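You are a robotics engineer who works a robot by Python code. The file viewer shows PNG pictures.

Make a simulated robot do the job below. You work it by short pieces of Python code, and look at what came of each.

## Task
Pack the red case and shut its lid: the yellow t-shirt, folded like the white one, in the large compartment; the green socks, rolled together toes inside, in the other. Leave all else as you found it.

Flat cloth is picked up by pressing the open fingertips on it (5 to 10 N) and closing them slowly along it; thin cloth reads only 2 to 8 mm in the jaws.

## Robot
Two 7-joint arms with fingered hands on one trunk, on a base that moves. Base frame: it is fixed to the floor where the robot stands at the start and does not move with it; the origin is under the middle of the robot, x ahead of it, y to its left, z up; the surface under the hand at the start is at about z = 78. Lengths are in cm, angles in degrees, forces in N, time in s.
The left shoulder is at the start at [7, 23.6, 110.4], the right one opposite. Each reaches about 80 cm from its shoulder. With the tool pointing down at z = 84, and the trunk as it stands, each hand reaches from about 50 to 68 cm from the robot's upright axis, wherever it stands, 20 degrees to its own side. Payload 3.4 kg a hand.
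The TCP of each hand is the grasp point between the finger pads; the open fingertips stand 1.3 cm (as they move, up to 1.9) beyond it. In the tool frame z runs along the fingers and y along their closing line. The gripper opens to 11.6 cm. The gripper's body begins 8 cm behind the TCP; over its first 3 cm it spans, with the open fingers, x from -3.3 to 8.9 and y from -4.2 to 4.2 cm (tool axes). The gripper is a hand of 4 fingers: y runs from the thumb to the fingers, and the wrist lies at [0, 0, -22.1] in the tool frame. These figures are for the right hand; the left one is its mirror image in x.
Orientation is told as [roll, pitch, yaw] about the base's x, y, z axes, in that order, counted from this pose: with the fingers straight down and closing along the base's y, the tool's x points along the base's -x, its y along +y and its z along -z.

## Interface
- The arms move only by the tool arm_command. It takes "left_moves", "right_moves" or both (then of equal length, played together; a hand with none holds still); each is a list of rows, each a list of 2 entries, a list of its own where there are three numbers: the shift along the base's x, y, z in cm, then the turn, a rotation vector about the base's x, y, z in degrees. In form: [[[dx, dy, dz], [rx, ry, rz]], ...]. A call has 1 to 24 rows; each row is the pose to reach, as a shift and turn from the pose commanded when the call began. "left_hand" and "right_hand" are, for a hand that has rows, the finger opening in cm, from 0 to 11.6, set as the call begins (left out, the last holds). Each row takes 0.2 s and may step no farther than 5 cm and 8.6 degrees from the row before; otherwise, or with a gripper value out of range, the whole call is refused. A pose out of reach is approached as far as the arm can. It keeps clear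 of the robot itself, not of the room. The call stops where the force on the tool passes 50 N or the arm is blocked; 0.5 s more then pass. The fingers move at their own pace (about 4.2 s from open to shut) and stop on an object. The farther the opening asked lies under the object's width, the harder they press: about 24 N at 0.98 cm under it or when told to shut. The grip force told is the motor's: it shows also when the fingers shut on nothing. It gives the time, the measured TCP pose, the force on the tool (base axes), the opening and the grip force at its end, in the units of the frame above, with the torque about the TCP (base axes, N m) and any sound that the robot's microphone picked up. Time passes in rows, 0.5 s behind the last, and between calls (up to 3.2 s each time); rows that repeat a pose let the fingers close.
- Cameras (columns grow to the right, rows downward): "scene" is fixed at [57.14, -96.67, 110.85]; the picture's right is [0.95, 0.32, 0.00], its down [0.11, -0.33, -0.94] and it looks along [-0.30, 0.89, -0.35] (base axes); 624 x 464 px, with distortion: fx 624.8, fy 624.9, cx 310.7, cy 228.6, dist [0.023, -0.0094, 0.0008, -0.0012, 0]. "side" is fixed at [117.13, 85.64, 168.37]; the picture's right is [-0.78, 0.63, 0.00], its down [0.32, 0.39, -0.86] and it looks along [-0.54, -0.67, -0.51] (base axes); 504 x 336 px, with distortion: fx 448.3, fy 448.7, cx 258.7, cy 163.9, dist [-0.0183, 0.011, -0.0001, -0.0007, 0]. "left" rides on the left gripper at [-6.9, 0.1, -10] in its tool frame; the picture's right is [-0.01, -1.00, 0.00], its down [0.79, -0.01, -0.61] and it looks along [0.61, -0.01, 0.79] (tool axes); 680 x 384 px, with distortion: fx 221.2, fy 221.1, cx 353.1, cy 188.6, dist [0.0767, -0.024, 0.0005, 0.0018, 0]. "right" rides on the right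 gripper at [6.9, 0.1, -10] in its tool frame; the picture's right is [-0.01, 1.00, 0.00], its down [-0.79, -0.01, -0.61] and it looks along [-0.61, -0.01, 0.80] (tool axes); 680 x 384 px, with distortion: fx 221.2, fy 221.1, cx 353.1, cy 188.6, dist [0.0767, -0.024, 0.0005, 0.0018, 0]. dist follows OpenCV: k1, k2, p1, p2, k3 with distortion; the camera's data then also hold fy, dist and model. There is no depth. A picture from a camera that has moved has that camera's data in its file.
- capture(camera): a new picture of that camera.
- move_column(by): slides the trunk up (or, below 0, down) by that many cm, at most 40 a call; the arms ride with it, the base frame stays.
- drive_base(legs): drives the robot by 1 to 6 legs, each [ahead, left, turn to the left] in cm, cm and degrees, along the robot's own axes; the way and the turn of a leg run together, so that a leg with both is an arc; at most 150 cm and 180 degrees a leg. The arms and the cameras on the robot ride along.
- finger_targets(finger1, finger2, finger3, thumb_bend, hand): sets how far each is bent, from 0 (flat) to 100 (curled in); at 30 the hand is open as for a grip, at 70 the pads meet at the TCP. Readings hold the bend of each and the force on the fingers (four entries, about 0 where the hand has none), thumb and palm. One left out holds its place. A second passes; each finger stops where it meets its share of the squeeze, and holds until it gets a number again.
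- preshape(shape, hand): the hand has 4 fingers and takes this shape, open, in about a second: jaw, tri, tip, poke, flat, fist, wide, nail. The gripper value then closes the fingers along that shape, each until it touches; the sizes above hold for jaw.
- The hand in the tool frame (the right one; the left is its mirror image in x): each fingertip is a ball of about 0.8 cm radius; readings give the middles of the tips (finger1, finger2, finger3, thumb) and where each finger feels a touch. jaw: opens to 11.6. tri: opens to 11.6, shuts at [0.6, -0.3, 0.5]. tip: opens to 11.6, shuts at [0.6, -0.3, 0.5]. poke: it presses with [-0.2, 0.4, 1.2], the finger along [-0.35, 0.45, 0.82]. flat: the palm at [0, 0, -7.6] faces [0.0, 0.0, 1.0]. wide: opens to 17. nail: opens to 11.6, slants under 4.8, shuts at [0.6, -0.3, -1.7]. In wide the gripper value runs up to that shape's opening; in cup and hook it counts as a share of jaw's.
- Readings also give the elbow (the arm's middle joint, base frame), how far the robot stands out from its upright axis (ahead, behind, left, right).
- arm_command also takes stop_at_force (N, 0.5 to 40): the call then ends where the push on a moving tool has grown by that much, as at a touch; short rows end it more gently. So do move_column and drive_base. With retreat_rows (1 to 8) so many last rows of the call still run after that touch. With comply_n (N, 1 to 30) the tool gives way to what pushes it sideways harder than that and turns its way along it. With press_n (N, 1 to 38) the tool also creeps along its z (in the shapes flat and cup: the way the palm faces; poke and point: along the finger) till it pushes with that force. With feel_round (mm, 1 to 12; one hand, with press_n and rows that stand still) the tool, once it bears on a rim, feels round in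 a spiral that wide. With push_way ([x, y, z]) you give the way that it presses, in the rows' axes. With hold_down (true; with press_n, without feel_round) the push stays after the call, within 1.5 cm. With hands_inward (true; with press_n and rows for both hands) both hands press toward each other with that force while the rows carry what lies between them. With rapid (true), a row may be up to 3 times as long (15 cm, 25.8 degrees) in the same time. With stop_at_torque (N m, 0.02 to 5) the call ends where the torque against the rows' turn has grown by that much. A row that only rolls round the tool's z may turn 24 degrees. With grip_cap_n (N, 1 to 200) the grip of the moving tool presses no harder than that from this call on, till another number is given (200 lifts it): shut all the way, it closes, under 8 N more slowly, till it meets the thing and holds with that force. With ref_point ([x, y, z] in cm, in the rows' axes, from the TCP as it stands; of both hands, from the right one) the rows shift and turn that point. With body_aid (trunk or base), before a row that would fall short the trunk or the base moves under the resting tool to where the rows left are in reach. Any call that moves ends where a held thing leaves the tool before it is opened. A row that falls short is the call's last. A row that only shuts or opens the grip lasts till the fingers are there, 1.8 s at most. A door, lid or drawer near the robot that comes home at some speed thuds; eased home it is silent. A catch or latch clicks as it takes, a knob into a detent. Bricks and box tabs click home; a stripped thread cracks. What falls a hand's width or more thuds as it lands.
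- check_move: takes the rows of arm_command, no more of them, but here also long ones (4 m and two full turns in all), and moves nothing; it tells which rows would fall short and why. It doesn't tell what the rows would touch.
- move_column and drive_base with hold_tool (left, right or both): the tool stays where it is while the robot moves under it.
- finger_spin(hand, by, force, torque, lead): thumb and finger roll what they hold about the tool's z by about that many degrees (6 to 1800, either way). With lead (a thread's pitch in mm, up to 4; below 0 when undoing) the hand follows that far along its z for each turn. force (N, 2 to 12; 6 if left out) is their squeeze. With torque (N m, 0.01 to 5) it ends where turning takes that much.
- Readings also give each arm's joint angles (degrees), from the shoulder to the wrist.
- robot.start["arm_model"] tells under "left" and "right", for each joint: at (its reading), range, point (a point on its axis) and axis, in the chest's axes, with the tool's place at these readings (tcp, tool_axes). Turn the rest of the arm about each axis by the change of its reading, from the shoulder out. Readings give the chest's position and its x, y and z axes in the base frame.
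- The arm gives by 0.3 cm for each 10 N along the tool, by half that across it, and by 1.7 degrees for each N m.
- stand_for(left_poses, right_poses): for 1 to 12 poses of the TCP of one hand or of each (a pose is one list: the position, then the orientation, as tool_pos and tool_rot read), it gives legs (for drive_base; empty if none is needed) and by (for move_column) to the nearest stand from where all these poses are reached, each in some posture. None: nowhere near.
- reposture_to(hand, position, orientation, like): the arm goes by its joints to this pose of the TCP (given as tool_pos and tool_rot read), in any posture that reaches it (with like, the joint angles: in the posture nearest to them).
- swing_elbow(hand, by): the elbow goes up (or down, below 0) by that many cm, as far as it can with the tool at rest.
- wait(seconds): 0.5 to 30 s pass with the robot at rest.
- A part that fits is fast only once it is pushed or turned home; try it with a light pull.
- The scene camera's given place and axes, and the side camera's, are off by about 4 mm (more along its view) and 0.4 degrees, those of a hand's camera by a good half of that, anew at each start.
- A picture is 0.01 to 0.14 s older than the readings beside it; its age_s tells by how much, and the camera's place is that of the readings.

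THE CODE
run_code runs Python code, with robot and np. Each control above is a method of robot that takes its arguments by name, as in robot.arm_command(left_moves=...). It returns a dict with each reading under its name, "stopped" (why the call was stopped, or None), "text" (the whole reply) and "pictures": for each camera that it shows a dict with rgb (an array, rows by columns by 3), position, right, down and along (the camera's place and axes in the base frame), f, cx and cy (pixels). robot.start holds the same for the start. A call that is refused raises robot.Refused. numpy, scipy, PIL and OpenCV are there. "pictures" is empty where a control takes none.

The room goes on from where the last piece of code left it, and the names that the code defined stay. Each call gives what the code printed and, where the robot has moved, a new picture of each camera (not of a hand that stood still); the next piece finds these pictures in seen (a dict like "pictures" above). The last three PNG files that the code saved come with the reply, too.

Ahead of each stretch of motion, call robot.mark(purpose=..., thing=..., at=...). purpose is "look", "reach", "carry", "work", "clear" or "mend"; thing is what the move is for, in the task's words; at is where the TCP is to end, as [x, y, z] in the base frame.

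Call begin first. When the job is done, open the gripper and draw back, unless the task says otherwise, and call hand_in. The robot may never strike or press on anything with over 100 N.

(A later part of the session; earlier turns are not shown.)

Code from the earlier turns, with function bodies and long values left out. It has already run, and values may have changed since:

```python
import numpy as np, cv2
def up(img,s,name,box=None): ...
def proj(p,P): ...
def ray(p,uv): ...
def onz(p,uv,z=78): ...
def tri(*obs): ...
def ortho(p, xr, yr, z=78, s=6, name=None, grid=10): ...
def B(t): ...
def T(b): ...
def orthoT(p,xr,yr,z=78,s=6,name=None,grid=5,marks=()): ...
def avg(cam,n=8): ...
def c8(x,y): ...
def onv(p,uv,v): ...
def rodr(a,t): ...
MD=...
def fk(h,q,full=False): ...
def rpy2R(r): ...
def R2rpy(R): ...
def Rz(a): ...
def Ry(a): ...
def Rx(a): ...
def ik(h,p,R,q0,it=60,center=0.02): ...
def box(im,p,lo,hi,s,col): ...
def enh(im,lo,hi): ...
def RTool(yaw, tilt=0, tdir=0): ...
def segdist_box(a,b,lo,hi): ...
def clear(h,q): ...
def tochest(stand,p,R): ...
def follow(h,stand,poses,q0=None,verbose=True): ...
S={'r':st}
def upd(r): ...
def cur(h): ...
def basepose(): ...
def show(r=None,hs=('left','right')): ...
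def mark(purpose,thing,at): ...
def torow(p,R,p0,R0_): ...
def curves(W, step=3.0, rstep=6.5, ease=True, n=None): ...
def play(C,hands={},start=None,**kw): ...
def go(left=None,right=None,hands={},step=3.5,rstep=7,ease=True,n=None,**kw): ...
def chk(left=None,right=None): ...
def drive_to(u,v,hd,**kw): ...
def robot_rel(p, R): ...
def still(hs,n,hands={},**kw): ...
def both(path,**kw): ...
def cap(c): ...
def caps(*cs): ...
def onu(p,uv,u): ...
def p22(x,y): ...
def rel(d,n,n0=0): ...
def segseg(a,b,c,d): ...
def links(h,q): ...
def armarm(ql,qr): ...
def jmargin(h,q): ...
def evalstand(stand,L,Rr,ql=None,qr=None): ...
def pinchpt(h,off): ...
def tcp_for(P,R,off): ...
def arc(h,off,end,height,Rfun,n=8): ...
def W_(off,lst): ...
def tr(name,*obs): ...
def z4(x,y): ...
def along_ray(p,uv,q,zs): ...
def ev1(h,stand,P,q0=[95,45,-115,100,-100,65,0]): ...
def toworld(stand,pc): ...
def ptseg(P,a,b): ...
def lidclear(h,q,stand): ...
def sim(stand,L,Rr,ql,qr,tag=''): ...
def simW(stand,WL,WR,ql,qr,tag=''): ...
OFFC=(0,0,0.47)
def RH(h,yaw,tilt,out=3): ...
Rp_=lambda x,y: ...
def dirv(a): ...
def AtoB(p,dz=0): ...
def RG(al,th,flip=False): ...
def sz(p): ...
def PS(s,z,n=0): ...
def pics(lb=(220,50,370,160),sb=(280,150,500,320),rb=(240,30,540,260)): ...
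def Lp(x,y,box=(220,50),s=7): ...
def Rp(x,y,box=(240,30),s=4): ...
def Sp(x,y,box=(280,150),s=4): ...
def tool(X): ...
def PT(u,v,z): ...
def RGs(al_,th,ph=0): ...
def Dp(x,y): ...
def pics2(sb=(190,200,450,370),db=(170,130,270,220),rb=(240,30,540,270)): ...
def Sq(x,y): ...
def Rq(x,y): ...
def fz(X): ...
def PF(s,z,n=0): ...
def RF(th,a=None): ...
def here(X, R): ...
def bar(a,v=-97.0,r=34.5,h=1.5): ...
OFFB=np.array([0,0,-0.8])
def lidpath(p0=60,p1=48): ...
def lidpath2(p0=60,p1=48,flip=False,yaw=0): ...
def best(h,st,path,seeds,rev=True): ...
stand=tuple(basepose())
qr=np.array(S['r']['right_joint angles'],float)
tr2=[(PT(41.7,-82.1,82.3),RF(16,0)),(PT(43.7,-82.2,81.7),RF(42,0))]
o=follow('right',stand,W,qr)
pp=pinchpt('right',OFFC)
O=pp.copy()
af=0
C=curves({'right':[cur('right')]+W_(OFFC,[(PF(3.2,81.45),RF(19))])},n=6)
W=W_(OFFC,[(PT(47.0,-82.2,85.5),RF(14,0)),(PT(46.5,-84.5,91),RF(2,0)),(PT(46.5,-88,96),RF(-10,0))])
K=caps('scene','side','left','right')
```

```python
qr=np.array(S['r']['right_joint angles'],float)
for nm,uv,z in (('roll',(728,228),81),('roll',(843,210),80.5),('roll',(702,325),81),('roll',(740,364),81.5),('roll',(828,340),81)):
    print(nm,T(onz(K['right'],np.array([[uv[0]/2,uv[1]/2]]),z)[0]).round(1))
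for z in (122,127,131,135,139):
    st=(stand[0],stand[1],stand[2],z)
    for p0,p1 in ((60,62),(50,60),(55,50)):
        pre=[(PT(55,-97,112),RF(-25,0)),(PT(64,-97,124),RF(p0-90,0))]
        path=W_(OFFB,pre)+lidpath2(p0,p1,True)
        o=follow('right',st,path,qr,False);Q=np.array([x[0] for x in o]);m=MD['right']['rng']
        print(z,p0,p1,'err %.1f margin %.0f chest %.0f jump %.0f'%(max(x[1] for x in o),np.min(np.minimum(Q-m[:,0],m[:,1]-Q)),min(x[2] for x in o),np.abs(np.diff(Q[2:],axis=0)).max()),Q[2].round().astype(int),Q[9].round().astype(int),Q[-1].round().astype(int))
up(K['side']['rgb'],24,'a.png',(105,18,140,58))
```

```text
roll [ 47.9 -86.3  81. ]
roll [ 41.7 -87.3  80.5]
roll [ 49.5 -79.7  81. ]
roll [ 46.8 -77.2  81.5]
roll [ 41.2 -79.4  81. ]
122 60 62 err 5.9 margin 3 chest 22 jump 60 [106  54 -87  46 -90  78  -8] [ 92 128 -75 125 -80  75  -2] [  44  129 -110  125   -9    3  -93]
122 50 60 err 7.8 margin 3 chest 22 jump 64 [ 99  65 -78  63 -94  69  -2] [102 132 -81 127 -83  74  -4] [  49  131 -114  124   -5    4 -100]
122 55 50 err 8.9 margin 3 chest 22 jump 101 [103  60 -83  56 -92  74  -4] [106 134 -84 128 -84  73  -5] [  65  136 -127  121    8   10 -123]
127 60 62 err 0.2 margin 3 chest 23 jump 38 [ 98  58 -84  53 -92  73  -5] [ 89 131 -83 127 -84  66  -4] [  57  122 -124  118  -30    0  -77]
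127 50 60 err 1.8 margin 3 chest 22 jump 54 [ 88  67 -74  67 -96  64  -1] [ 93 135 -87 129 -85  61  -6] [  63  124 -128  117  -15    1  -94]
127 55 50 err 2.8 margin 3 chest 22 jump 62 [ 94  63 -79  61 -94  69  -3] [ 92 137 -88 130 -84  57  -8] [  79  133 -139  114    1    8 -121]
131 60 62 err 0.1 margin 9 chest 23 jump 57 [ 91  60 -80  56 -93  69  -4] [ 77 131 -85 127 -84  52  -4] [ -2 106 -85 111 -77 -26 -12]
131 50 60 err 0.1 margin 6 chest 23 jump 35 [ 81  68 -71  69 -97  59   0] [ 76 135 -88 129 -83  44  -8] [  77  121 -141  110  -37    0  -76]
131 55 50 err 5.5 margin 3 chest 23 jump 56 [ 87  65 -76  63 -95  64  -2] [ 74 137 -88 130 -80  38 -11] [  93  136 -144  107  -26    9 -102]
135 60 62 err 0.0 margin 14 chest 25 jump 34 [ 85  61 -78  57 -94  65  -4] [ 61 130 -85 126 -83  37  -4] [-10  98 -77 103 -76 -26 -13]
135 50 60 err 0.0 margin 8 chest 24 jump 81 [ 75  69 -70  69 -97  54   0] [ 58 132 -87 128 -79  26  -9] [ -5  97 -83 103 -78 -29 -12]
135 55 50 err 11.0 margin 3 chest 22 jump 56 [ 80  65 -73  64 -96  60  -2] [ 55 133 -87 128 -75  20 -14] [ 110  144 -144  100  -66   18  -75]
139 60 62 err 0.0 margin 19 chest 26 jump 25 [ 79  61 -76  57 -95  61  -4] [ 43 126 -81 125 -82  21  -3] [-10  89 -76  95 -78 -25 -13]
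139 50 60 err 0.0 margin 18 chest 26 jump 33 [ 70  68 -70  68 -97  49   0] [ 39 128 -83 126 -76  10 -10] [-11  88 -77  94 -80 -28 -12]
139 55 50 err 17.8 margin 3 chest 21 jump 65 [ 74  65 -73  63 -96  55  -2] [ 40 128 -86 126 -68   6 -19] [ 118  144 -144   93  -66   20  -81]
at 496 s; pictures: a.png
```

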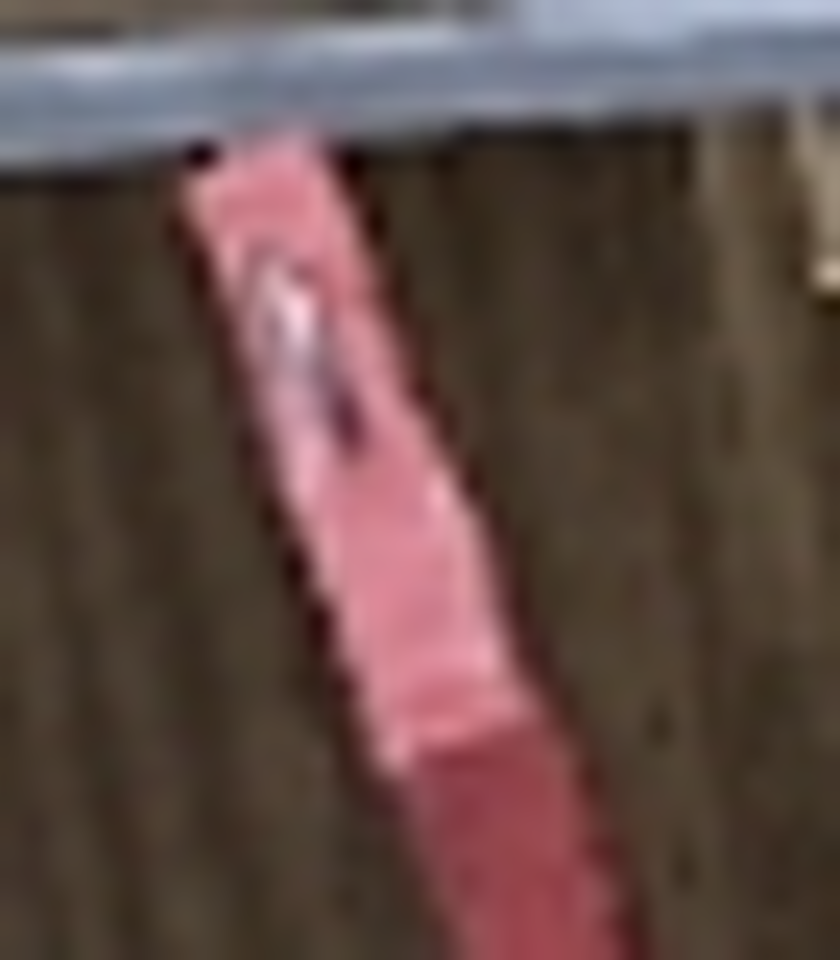

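```python
mark('reach','lid of the red case',tcp_for(bar(104),RF(-30,0),OFFB))
r=upd(robot.move_column(by=17));show(hs=('right',))
stand=tuple(basepose());qr=np.array(S['r']['right_joint angles'],float)
W=[(PT(55,-93,119.5),RF(-20,0)),(PT(66.5,-97,124.5),RF(-30,0))]
o=follow('right',stand,W,qr);print([round(lidclear('right',x[0],stand),1) for x in o])
r=go(right=W,step=2.6,rstep=6,hands={'right':4.5})
show(hs=('right',))
K=caps('scene','side','left','right')
up(K['side']['rgb'],12,'a.png',(95,0,175,70))
up(K['right']['rgb'],2,'c.png')
```

```text
t 498.7 stopped None base [  9.8 -46.4   0.4 139.1]
  right [ 46.43 -88.05 113.42] rpy [-10.   -0.1  89.9] F [-0.2 -0.2  0.6] w 5.59 g 0.0 ff [0.1, 0.1, 0.1, 0.1, 0.0, 0.0] q [ 83 104 -91 127 -98  73  25] el [ 14. -97. 140.]
right [ 55. -93. 120.] q [ 69  96 -69 109 -92  70  14] err 0.0 clear 28.7 elbowz 140
right [ 66. -97. 124.] q [ 79  78 -69  82 -95  70   4] err 0.0 clear 28.7 elbowz 139
[np.float64(14.1), np.float64(8.1)]
t 502.4 stopped None base [  9.8 -46.4   0.4 139.1]
  right [ 66.39 -96.97 124.59] rpy [-29.9   0.   90.2] F [-0.  -1.1 -0.3] w 4.5 g 0.0 ff [0.0, 0.0, 0.1, 0.1, 0.0, 0.0] q [ 87  80 -78  85 -94  69   5] el [ 25. -97. 139.]
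at 502 s; pictures: scene, right, left, side, a.png, c.png
```

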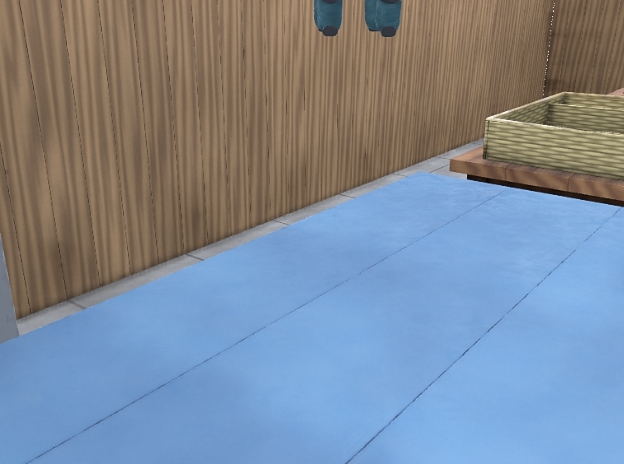

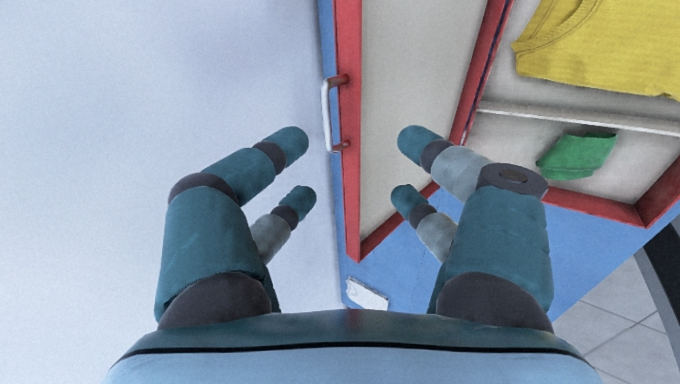

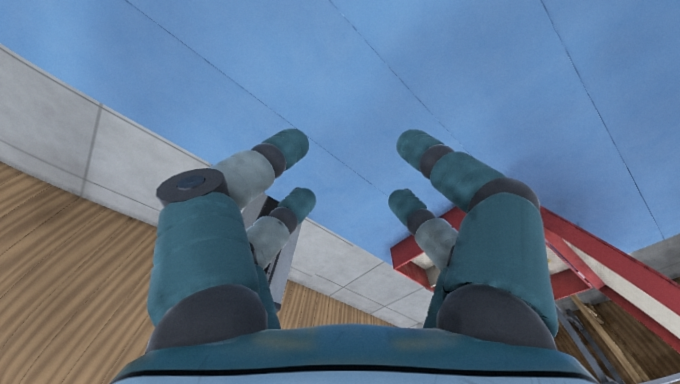

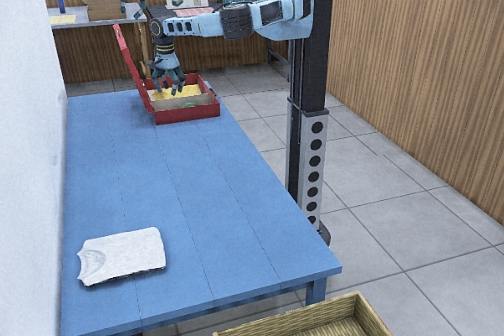

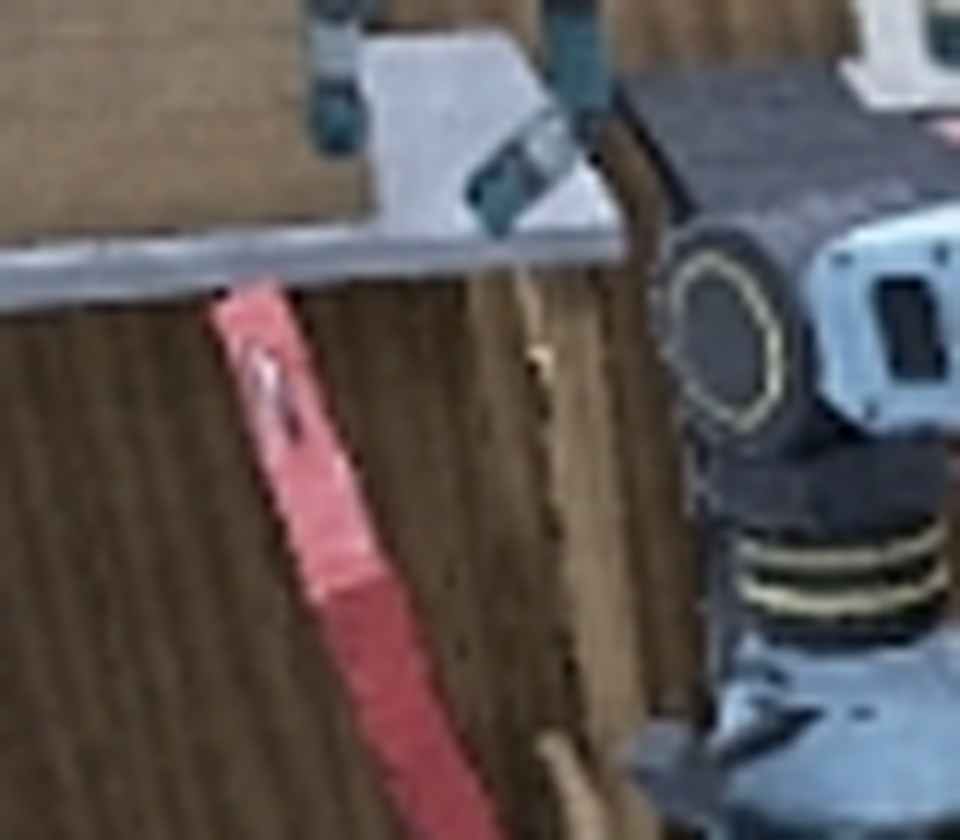

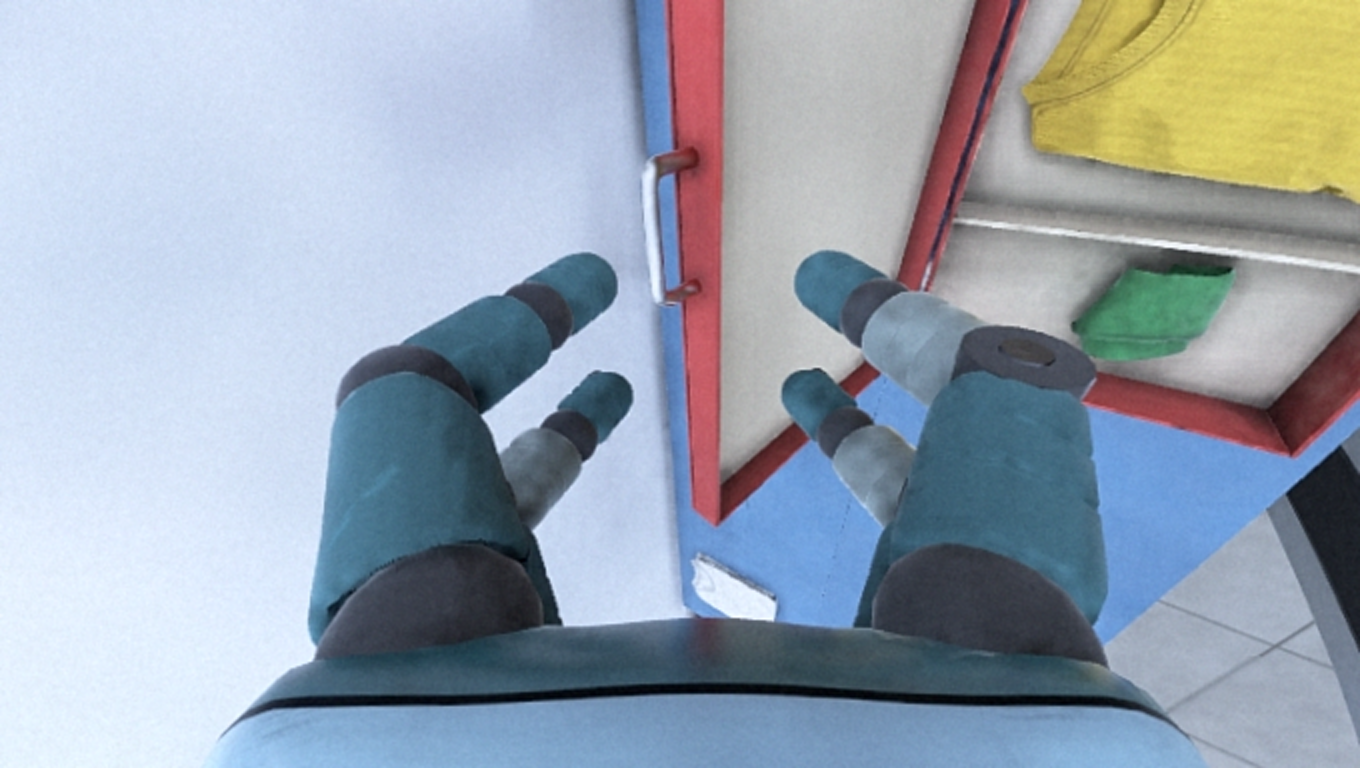

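```python
def Zs(x,y): return (95+x/12,y/12)
def H2(x,y): return (x/2,y/2)
a1=tr('lid top-left inner',(K['right'],H2(718,523)),(K['side'],Zs(385,570)))
a2=tr('lid top-left outer',(K['right'],H2(694,504)),(K['side'],Zs(317,602)))
a3=tr('left leg base',(K['right'],H2(694,287)),(K['side'],Zs(296,435)))
a4=tr('right corner',(K['right'],H2(653,168)),(K['side'],Zs(260,352)))
for nm,uv,v in (('right base',(690,157),-101.2),('right corner',(653,168),-101.2),('left base',(694,287),-93),('left corner',(660,298),-93),('inner edge mid',(722,225),-97),('outer edge mid',(679,225),-97),('hinge',(929,272),-82)):
    dd=T(ray(K['right'],np.array([H2(*uv)]))[0]);c=T(K['right']['position']);X=c+dd*(v-c[1])/dd[1];print(nm,X.round(1))
up(K['right']['rgb'],10,'c.png',(300,60,390,170))
```

```text
lid top-left inner [ 71.2 -74.6 115.4] [0.34, 0.34]
lid top-left outer [ 73.7 -74.2 114.6] [0.27, 0.27]
left leg base [ 72.7 -93.9 115.5] [0.33, 0.33]
right corner [ 73.4 -99.7 117.4] [0.29, 0.29]
right base [  68.7 -101.2  121.4]
right corner [  68.9 -101.2  123. ]
left base [ 73.3 -93.  114. ]
left corner [ 74.2 -93.  116. ]
inner edge mid [ 71.1 -97.  114.9]
outer edge mid [ 72.9 -97.  115.8]
hinge [ 63.5 -82.   78.6]
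at 502 s; pictures: c.png
```

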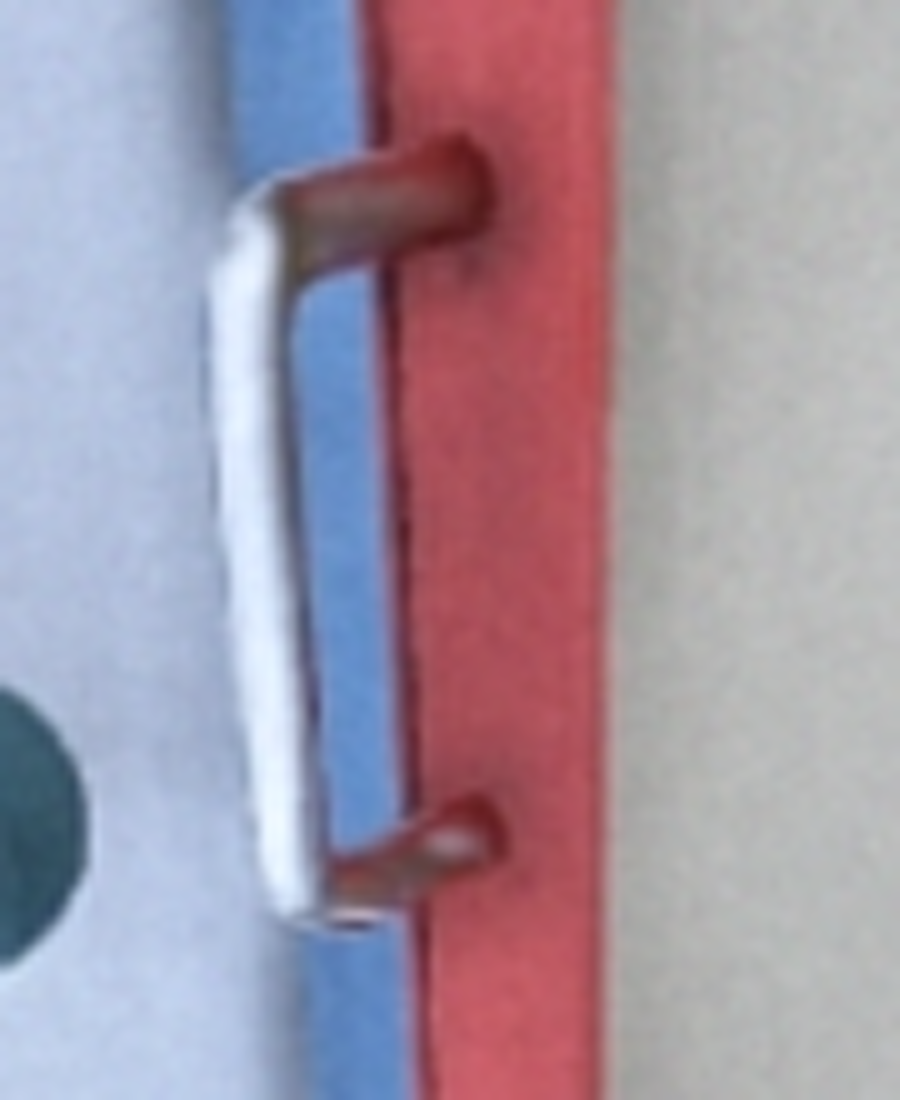

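```python
def Zr(x,y): return (300+x/10,60+y/10)
A0=np.radians(103.9);e1=np.array([-np.cos(A0),0,np.sin(A0)]);e2=np.array([np.sin(A0),0,np.cos(A0)]);HG=np.array([63.7,0,85.0])
c=T(K['right']['position'])
def rr(uv): return T(ray(K['right'],np.array([uv]))[0])
def lc(X): return np.round([(X-HG)@e1,(X-HG)@e2,X[1]],2)
def onplane(uv,n,dist): 
    dd=rr(uv);return c+dd*(dist-(c-HG)@n)/(dd@n)
for nm,uv in (('right base',Zr(455,185)),('left base',Zr(470,832)),('inner edge',Zr(608,500)),('outer edge',Zr(392,500))):
    X=onplane(uv,e1,31.3);print(nm,X.round(1),lc(X))
for h in (1.1,1.3,1.5):
  for nm,uv in (('right corner',Zr(252,235)),('left corner',Zr(292,895)),('bar mid',Zr(262,560))):
    X=onplane(uv,e2,h);print(h,nm,X.round(1),lc(X))
print(np.linalg.norm(X-c)*(7.3)/221)
```

```text
right base [ 72.6 -99.7 115. ] [ 31.3    1.46 -99.71]
left base [ 72.6 -93.6 115. ] [ 31.3    1.47 -93.63]
inner edge [ 70.8 -97.4 115.5] [ 31.3   -0.4  -97.45]
outer edge [ 73.6 -96.8 114.8] [ 31.3    2.45 -96.82]
1.1 right corner [ 72.9 -99.8 117.7] [ 33.92   1.1  -99.79]
1.1 left corner [ 73.  -94.1 117.8] [ 34.06   1.1  -94.07]
1.1 bar mid [ 73.  -97.3 117.8] [ 34.09   1.1  -97.27]
1.3 right corner [ 73.1 -99.7 117.5] [ 33.75   1.3  -99.73]
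1.3 left corner [ 73.1 -93.9 117.6] [ 33.9    1.3  -93.94]
1.3 bar mid [ 73.1 -97.2 117.6] [ 33.93   1.3  -97.19]
1.5 right corner [ 73.2 -99.7 117.2] [ 33.59   1.5  -99.68]
1.5 left corner [ 73.3 -93.8 117.4] [ 33.74   1.5  -93.81]
1.5 bar mid [ 73.3 -97.1 117.4] [ 33.77   1.5  -97.1 ]
0.6919252820834361
at 502 s; pictures: none, as the robot has not moved
```

```python
K0=K
VH=-93.7;RB,HB=33.8,1.35
OFFB=np.array([0,0,-0.63])
def lidW(a0,a1,n,p0=72,p1=58): return W_(OFFB,[(bar(a,VH,RB,HB),RF(-(90-(p1+(p0-p1)*max(a,0)/104)),0)) for a in np.linspace(a0,a1,n)])
qr=np.array(S['r']['right_joint angles'],float)
path=lidW(103.9,0,14)
o=follow('right',stand,path,qr)
r=chk(right=path)
R0h=RF(-18,0)
pre=tcp_for(bar(103.9,VH,RB,HB),R0h,np.array([0,0,3.0]))
mark('reach','lid of the red case',path[0][0])
r=go(right=[(PT(70.2,-94.6,123.2),RF(-22,0)),(pre,R0h)],step=1.5,rstep=4,hands={'right':2.2})
show(hs=('right',))
K=caps('scene','side','left','right')
up(K['side']['rgb'],12,'a.png',(95,0,175,70))
up(K['right']['rgb'],6,'c.png',(270,30,440,230))
```

```text
right [ 73. -94. 117.] q [ 86  51 -84  48 -92  72  -3] err 0.0 clear 24.6 elbowz 138
right [ 69. -94. 118.] q [ 84  66 -83  70 -94  72   5] err 0.0 clear 26.8 elbowz 138
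right [ 64. -94. 118.] q [ 79  77 -78  86 -96  72  10] err 0.0 clear 28.5 elbowz 138
right [ 59. -94. 118.] q [ 69  88 -69  99 -95  69  12] err 0.0 clear 29.2 elbowz 139
right [ 55. -94. 117.] q [ 55  99 -62 110 -92  60  14] err 0.0 clear 28.8 elbowz 141
right [ 50. -94. 115.] q [ 44 111 -61 119 -89  47  14] err 0.0 clear 27.8 elbowz 146
right [ 46. -94. 113.] q [ 43 119 -69 125 -90  37  13] err 0.0 clear 27.0 elbowz 148
right [ 42. -94. 110.] q [ 42 124 -78 129 -95  26  14] err 0.0 clear 26.5 elbowz 149
right [ 39. -94. 107.] q [  40  125  -88  131 -107   17   20] err 0.0 clear 26.4 elbowz 149
right [ 36. -94. 103.] q [  55  125 -107  129 -120   15   21] err 0.1 clear 26.5 elbowz 146
right [ 34. -94.  99.] q [  69  124 -125  124 -129   13   21] err 0.2 clear 26.4 elbowz 143
right [ 32. -94.  95.] q [  81  125 -140  118 -133   10   18] err 0.5 clear 26.2 elbowz 139
right [ 31. -94.  90.] q [  93  126 -144  111 -142    7   20] err 12.4 clear 26.0 elbowz 136
right [ 30. -94.  86.] q [ 115  144 -144  103 -108   20  -37] err 18.9 clear 21.6 elbowz 128
every row is in reach
right fingertips at the last pose, as now bent (base frame): [[-5.7, -99.4, 83.7], [-4.5, -95.8, 83.7], [0.5, -97.6, 87.0], [-0.9, -101.1, 87.0]]
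t 504.6 stopped None base [  9.8 -46.4   0.4 138.9]
  right [ 72.28 -93.65 120.32] rpy [-18.2   0.2  89.6] F [-0.3  0.1  0.3] w 2.18 g 0.2 ff [0.0, 0.0, 0.0, 0.1, 0.0, 0.1] q [ 90  57 -85  59 -93  76   2] el [ 35. -91. 139.]
at 505 s; pictures: scene, right, side, a.png, c.png
```

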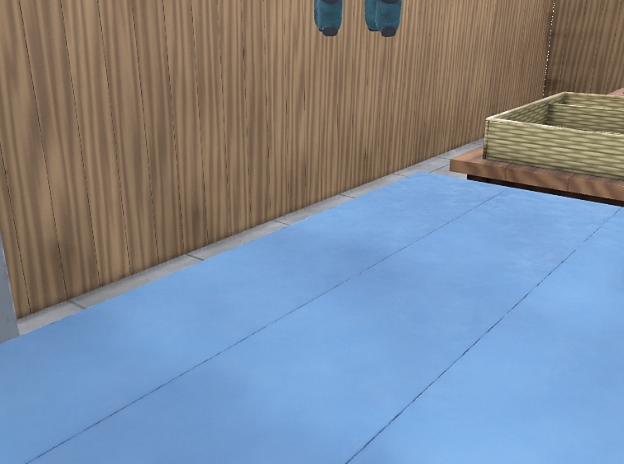

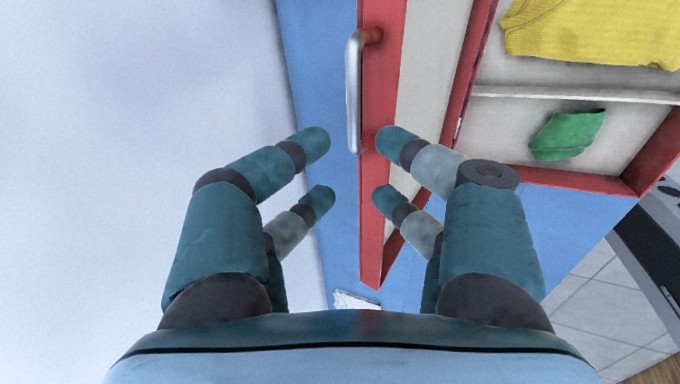

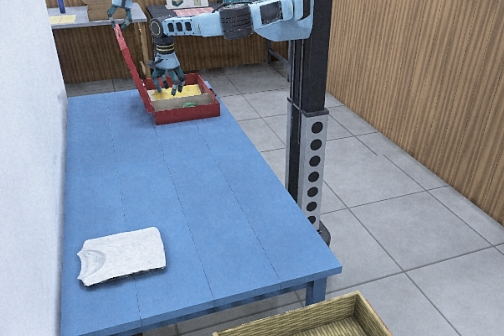

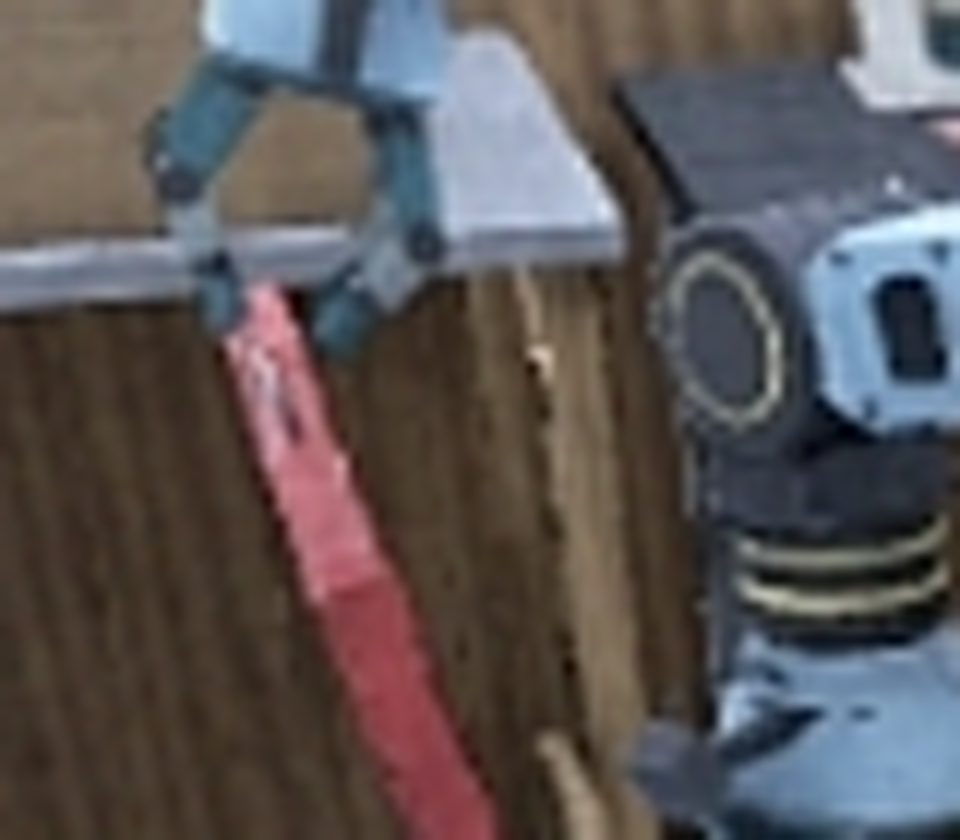

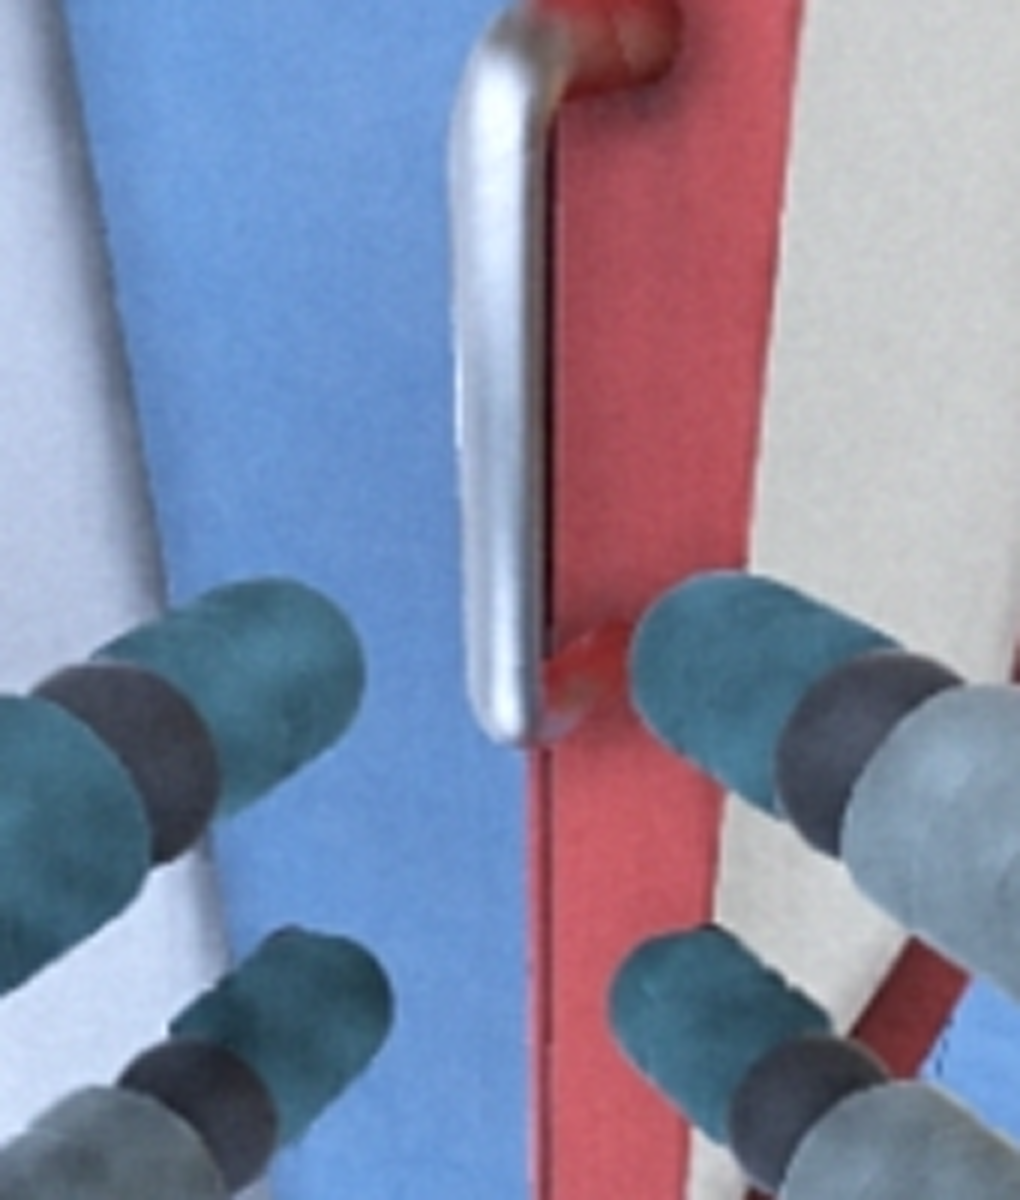

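```python
def Z6(x,y): return (270+x/6,30+y/6)
p,R=cur('right')
for nm,u0,u1 in (('right corner',Zr(255,235),Z6(507,70)),('left corner',Zr(295,893),Z6(508,712)),('right base',Zr(455,185),Z6(635,35)),('left base',Zr(470,832),Z6(600,665)),('lid corner',H2(718,523),(377,290))):
    X=tr(nm,(K0['right'],u0),(K['right'],u1));print('   lid',lc(X),'tool',(R.T@(X-p)).round(2))
# bar line from the two planes through the cameras
def plane(pic,uvs):
    d1,d2=[T(ray(pic,np.array([u]))[0]) for u in uvs];n=np.cross(d1,d2);n/=np.linalg.norm(n);return n,n@T(pic['position'])
n1,b1=plane(K0['right'],(Zr(250,320),Zr(283,820)));n2,b2=plane(K['right'],(Z6(497,170),Z6(503,640)))
X=np.linalg.solve(np.array([n1,n2,[0,1,0]]),[b1,b2,-96]);print(X.round(2),lc(X),(R.T@(X-p)).round(2))
print(np.linalg.norm(X-T(K['right']['position']))*(83/6)/221)
```

```text
right corner [ 73.1 -99.7 117.3] [0.03, 0.03]
   lid [ 33.66   1.36 -99.68] tool [6.01 0.12 3.12]
left corner [ 73.  -94.1 117.6] [0.05, 0.05]
   lid [ 33.93   1.21 -94.06] tool [0.4  0.13 2.78]
right base [ 72.6 -99.7 115.1] [0.01, 0.01]
   lid [ 31.39   1.37 -99.74] tool [6.08 1.31 5.04]
left base [ 72.7 -93.5 114.9] [0.04, 0.04]
   lid [ 31.18   1.59 -93.51] tool [-0.16  1.27  5.3 ]
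lid corner [ 71.2 -73.5 114.8] [0.11, 0.11]
   lid [ 30.73   0.1  -73.51] tool [-20.15   2.88   4.78]
[ 73.08 -96.   117.63] [ 33.93   1.27 -96.  ] [2.34 0.06 2.81]
0.853332979408321
at 505 s; pictures: none, as the robot has not moved
```

```python
RB,HB=33.9,1.3;OFFB=np.array([0,0,-0.73])
b0=bar(103.9,VH,RB,HB)
r=go(right=[(tcp_for(b0,R0h,np.array([0,0,-0.4])),R0h)],n=6,hands={'right':1.7})
show(hs=('right',))
p,R=cur('right');sh=tcp_for(b0,R0h,OFFB)-p
rows=rel(sh,3,2);rows+=[rows[-1]]*2
r=upd(robot.arm_command(right_moves=rows,right_hand=0,grip_cap_n=10))
show(hs=('right',));print(S['r']['right_fingertips'],S['r']['right_wrist_torque'])
K=caps('scene','side','left','right')
up(K['side']['rgb'],12,'a.png',(95,0,175,70))
up(K['right']['rgb'],6,'c.png',(270,10,440,230))
```

```text
t 506.2 stopped None base [  9.8 -46.4   0.4 138.9]
  right [ 73.2  -93.75 117.22] rpy [-18.    0.   90.2] F [-0.8 -0.2  0.5] w 1.68 g 0.1 ff [0.0, 0.0, 0.0, 0.0, 0.0, 0.1] q [ 87  54 -85  54 -93  73   0] el [ 36. -91. 138.]
t 509.2 stopped None base [  9.8 -46.4   0.4 138.9]
  right [ 73.34 -93.74 116.81] rpy [-18.   -0.1  90.2] F [-0.7  0.2  0.5] w 0.0 g 10.1 ff [7.3, 0.1, 0.1, 0.0, 6.2, 0.1] q [ 87  54 -85  53 -93  72  -1] el [ 36. -90. 138.]
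[[1.89, 0.38, 0.3], [-1.87, 0.68, 0.44], [-1.82, -0.47, 0.4], [1.95, -0.4, 0.21]] [0.02, -0.04, -0.07]
at 509 s; pictures: scene, right, side, a.png, c.png
```

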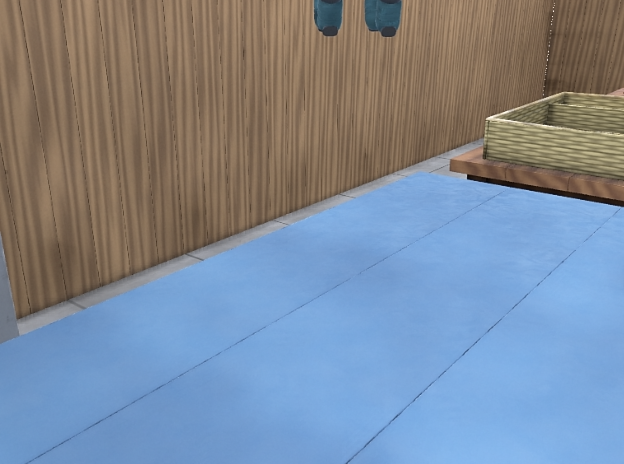

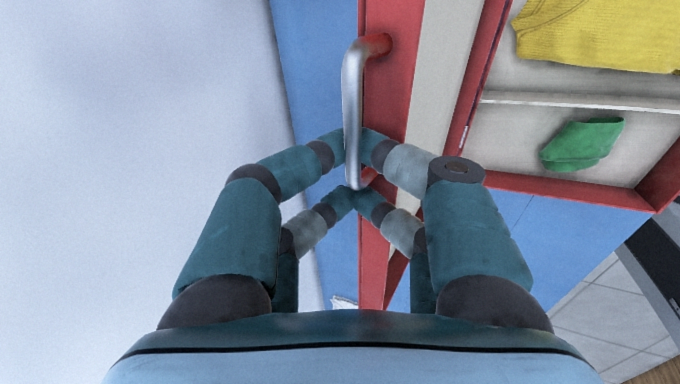

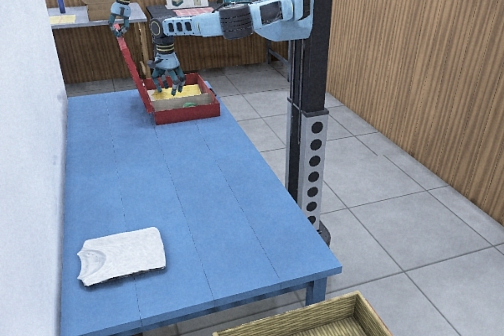

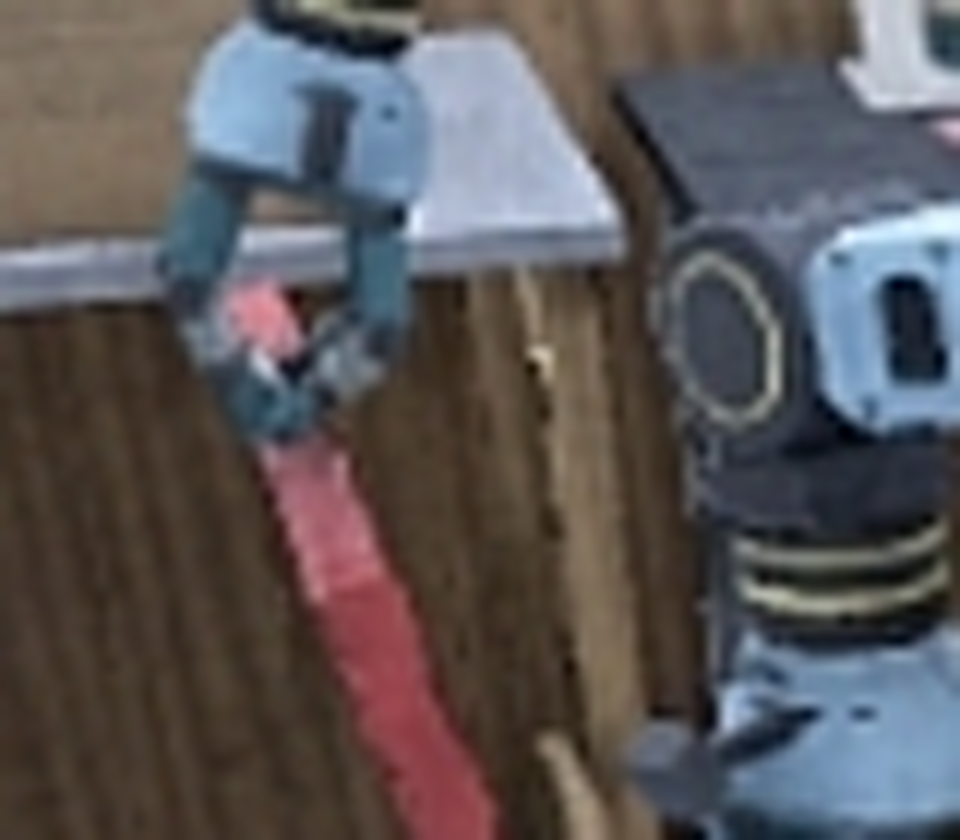

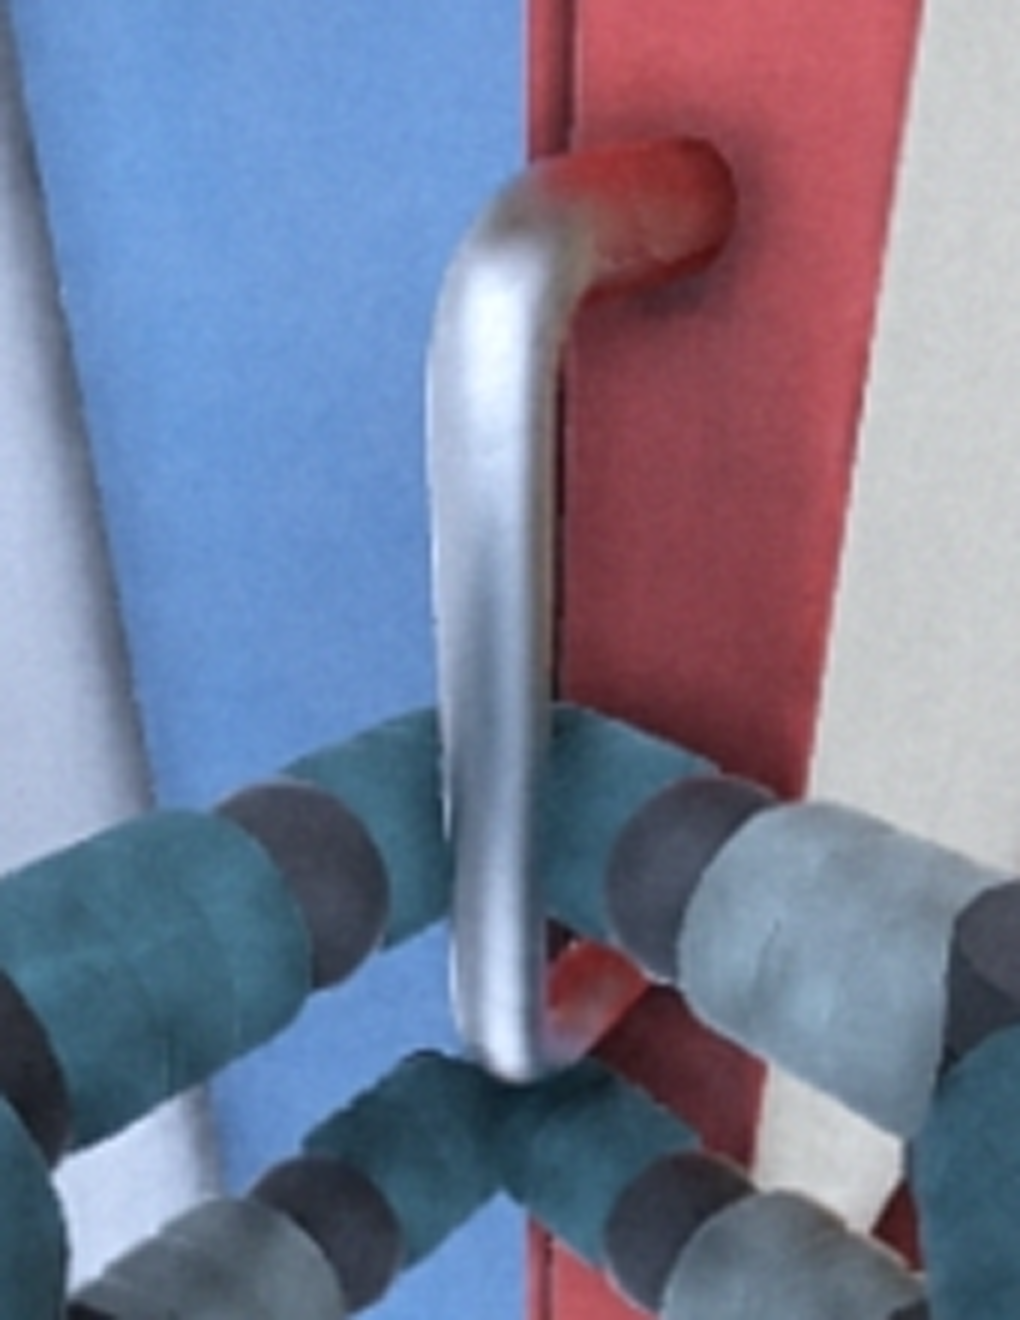

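```python
r=chk(right=lidW(100,0,21))
mark('work','lid of the red case',lidW(0,0,1)[0][0])
def arc(a0,a1,n,e0=True,e1_=True):
    w=np.ones(n)
    if e0: w[:3]=[0.3,0.6,0.85]
    if e1_: w[-3:]=[0.85,0.6,0.3]
    A=a0+(a1-a0)*np.cumsum(w)/w.sum()
    return {'right':[lidW(a,a,1)[0] for a in A]}
r=play(arc(103.9,68,16))
show(hs=('right',));print(S['r']['right_fingertips'],S['r']['right_wrist_torque'],[l for l in r['text'].split('\n') if 'sound' in l.lower() or 'heard' in l.lower()])
K=caps('scene','side','left','right')
up(K['side']['rgb'],7,'a.png',(95,0,255,135))
up(K['right']['rgb'],4,'c.png',(240,10,520,260))
```

```text
every row is in reach
right fingertips at the last pose, as now bent (base frame): [[-3.8, -100.1, 85.3], [-2.6, -96.5, 85.1], [-1.7, -96.8, 85.7], [-3.1, -100.3, 85.7]]
t 512.8 stopped None base [  9.8 -46.4   0.4 138.9]
  right [ 52.52 -93.62 116.44] rpy [-22.8   0.   90.1] F [ 1.4 -0.3 -5.9] w 0.0 g 9.4 ff [8.1, 0.0, 0.0, 0.1, 4.7, 0.0] q [ 81 104 -86 117 -96  63  14] el [ 13. -97. 140.]
[[1.89, 0.38, 0.3], [-1.87, 0.68, 0.44], [-1.82, -0.47, 0.4], [1.89, -0.28, 0.32]] [0.12, -0.13, 0.01] []
at 513 s; pictures: scene, right, side, a.png, c.png
```

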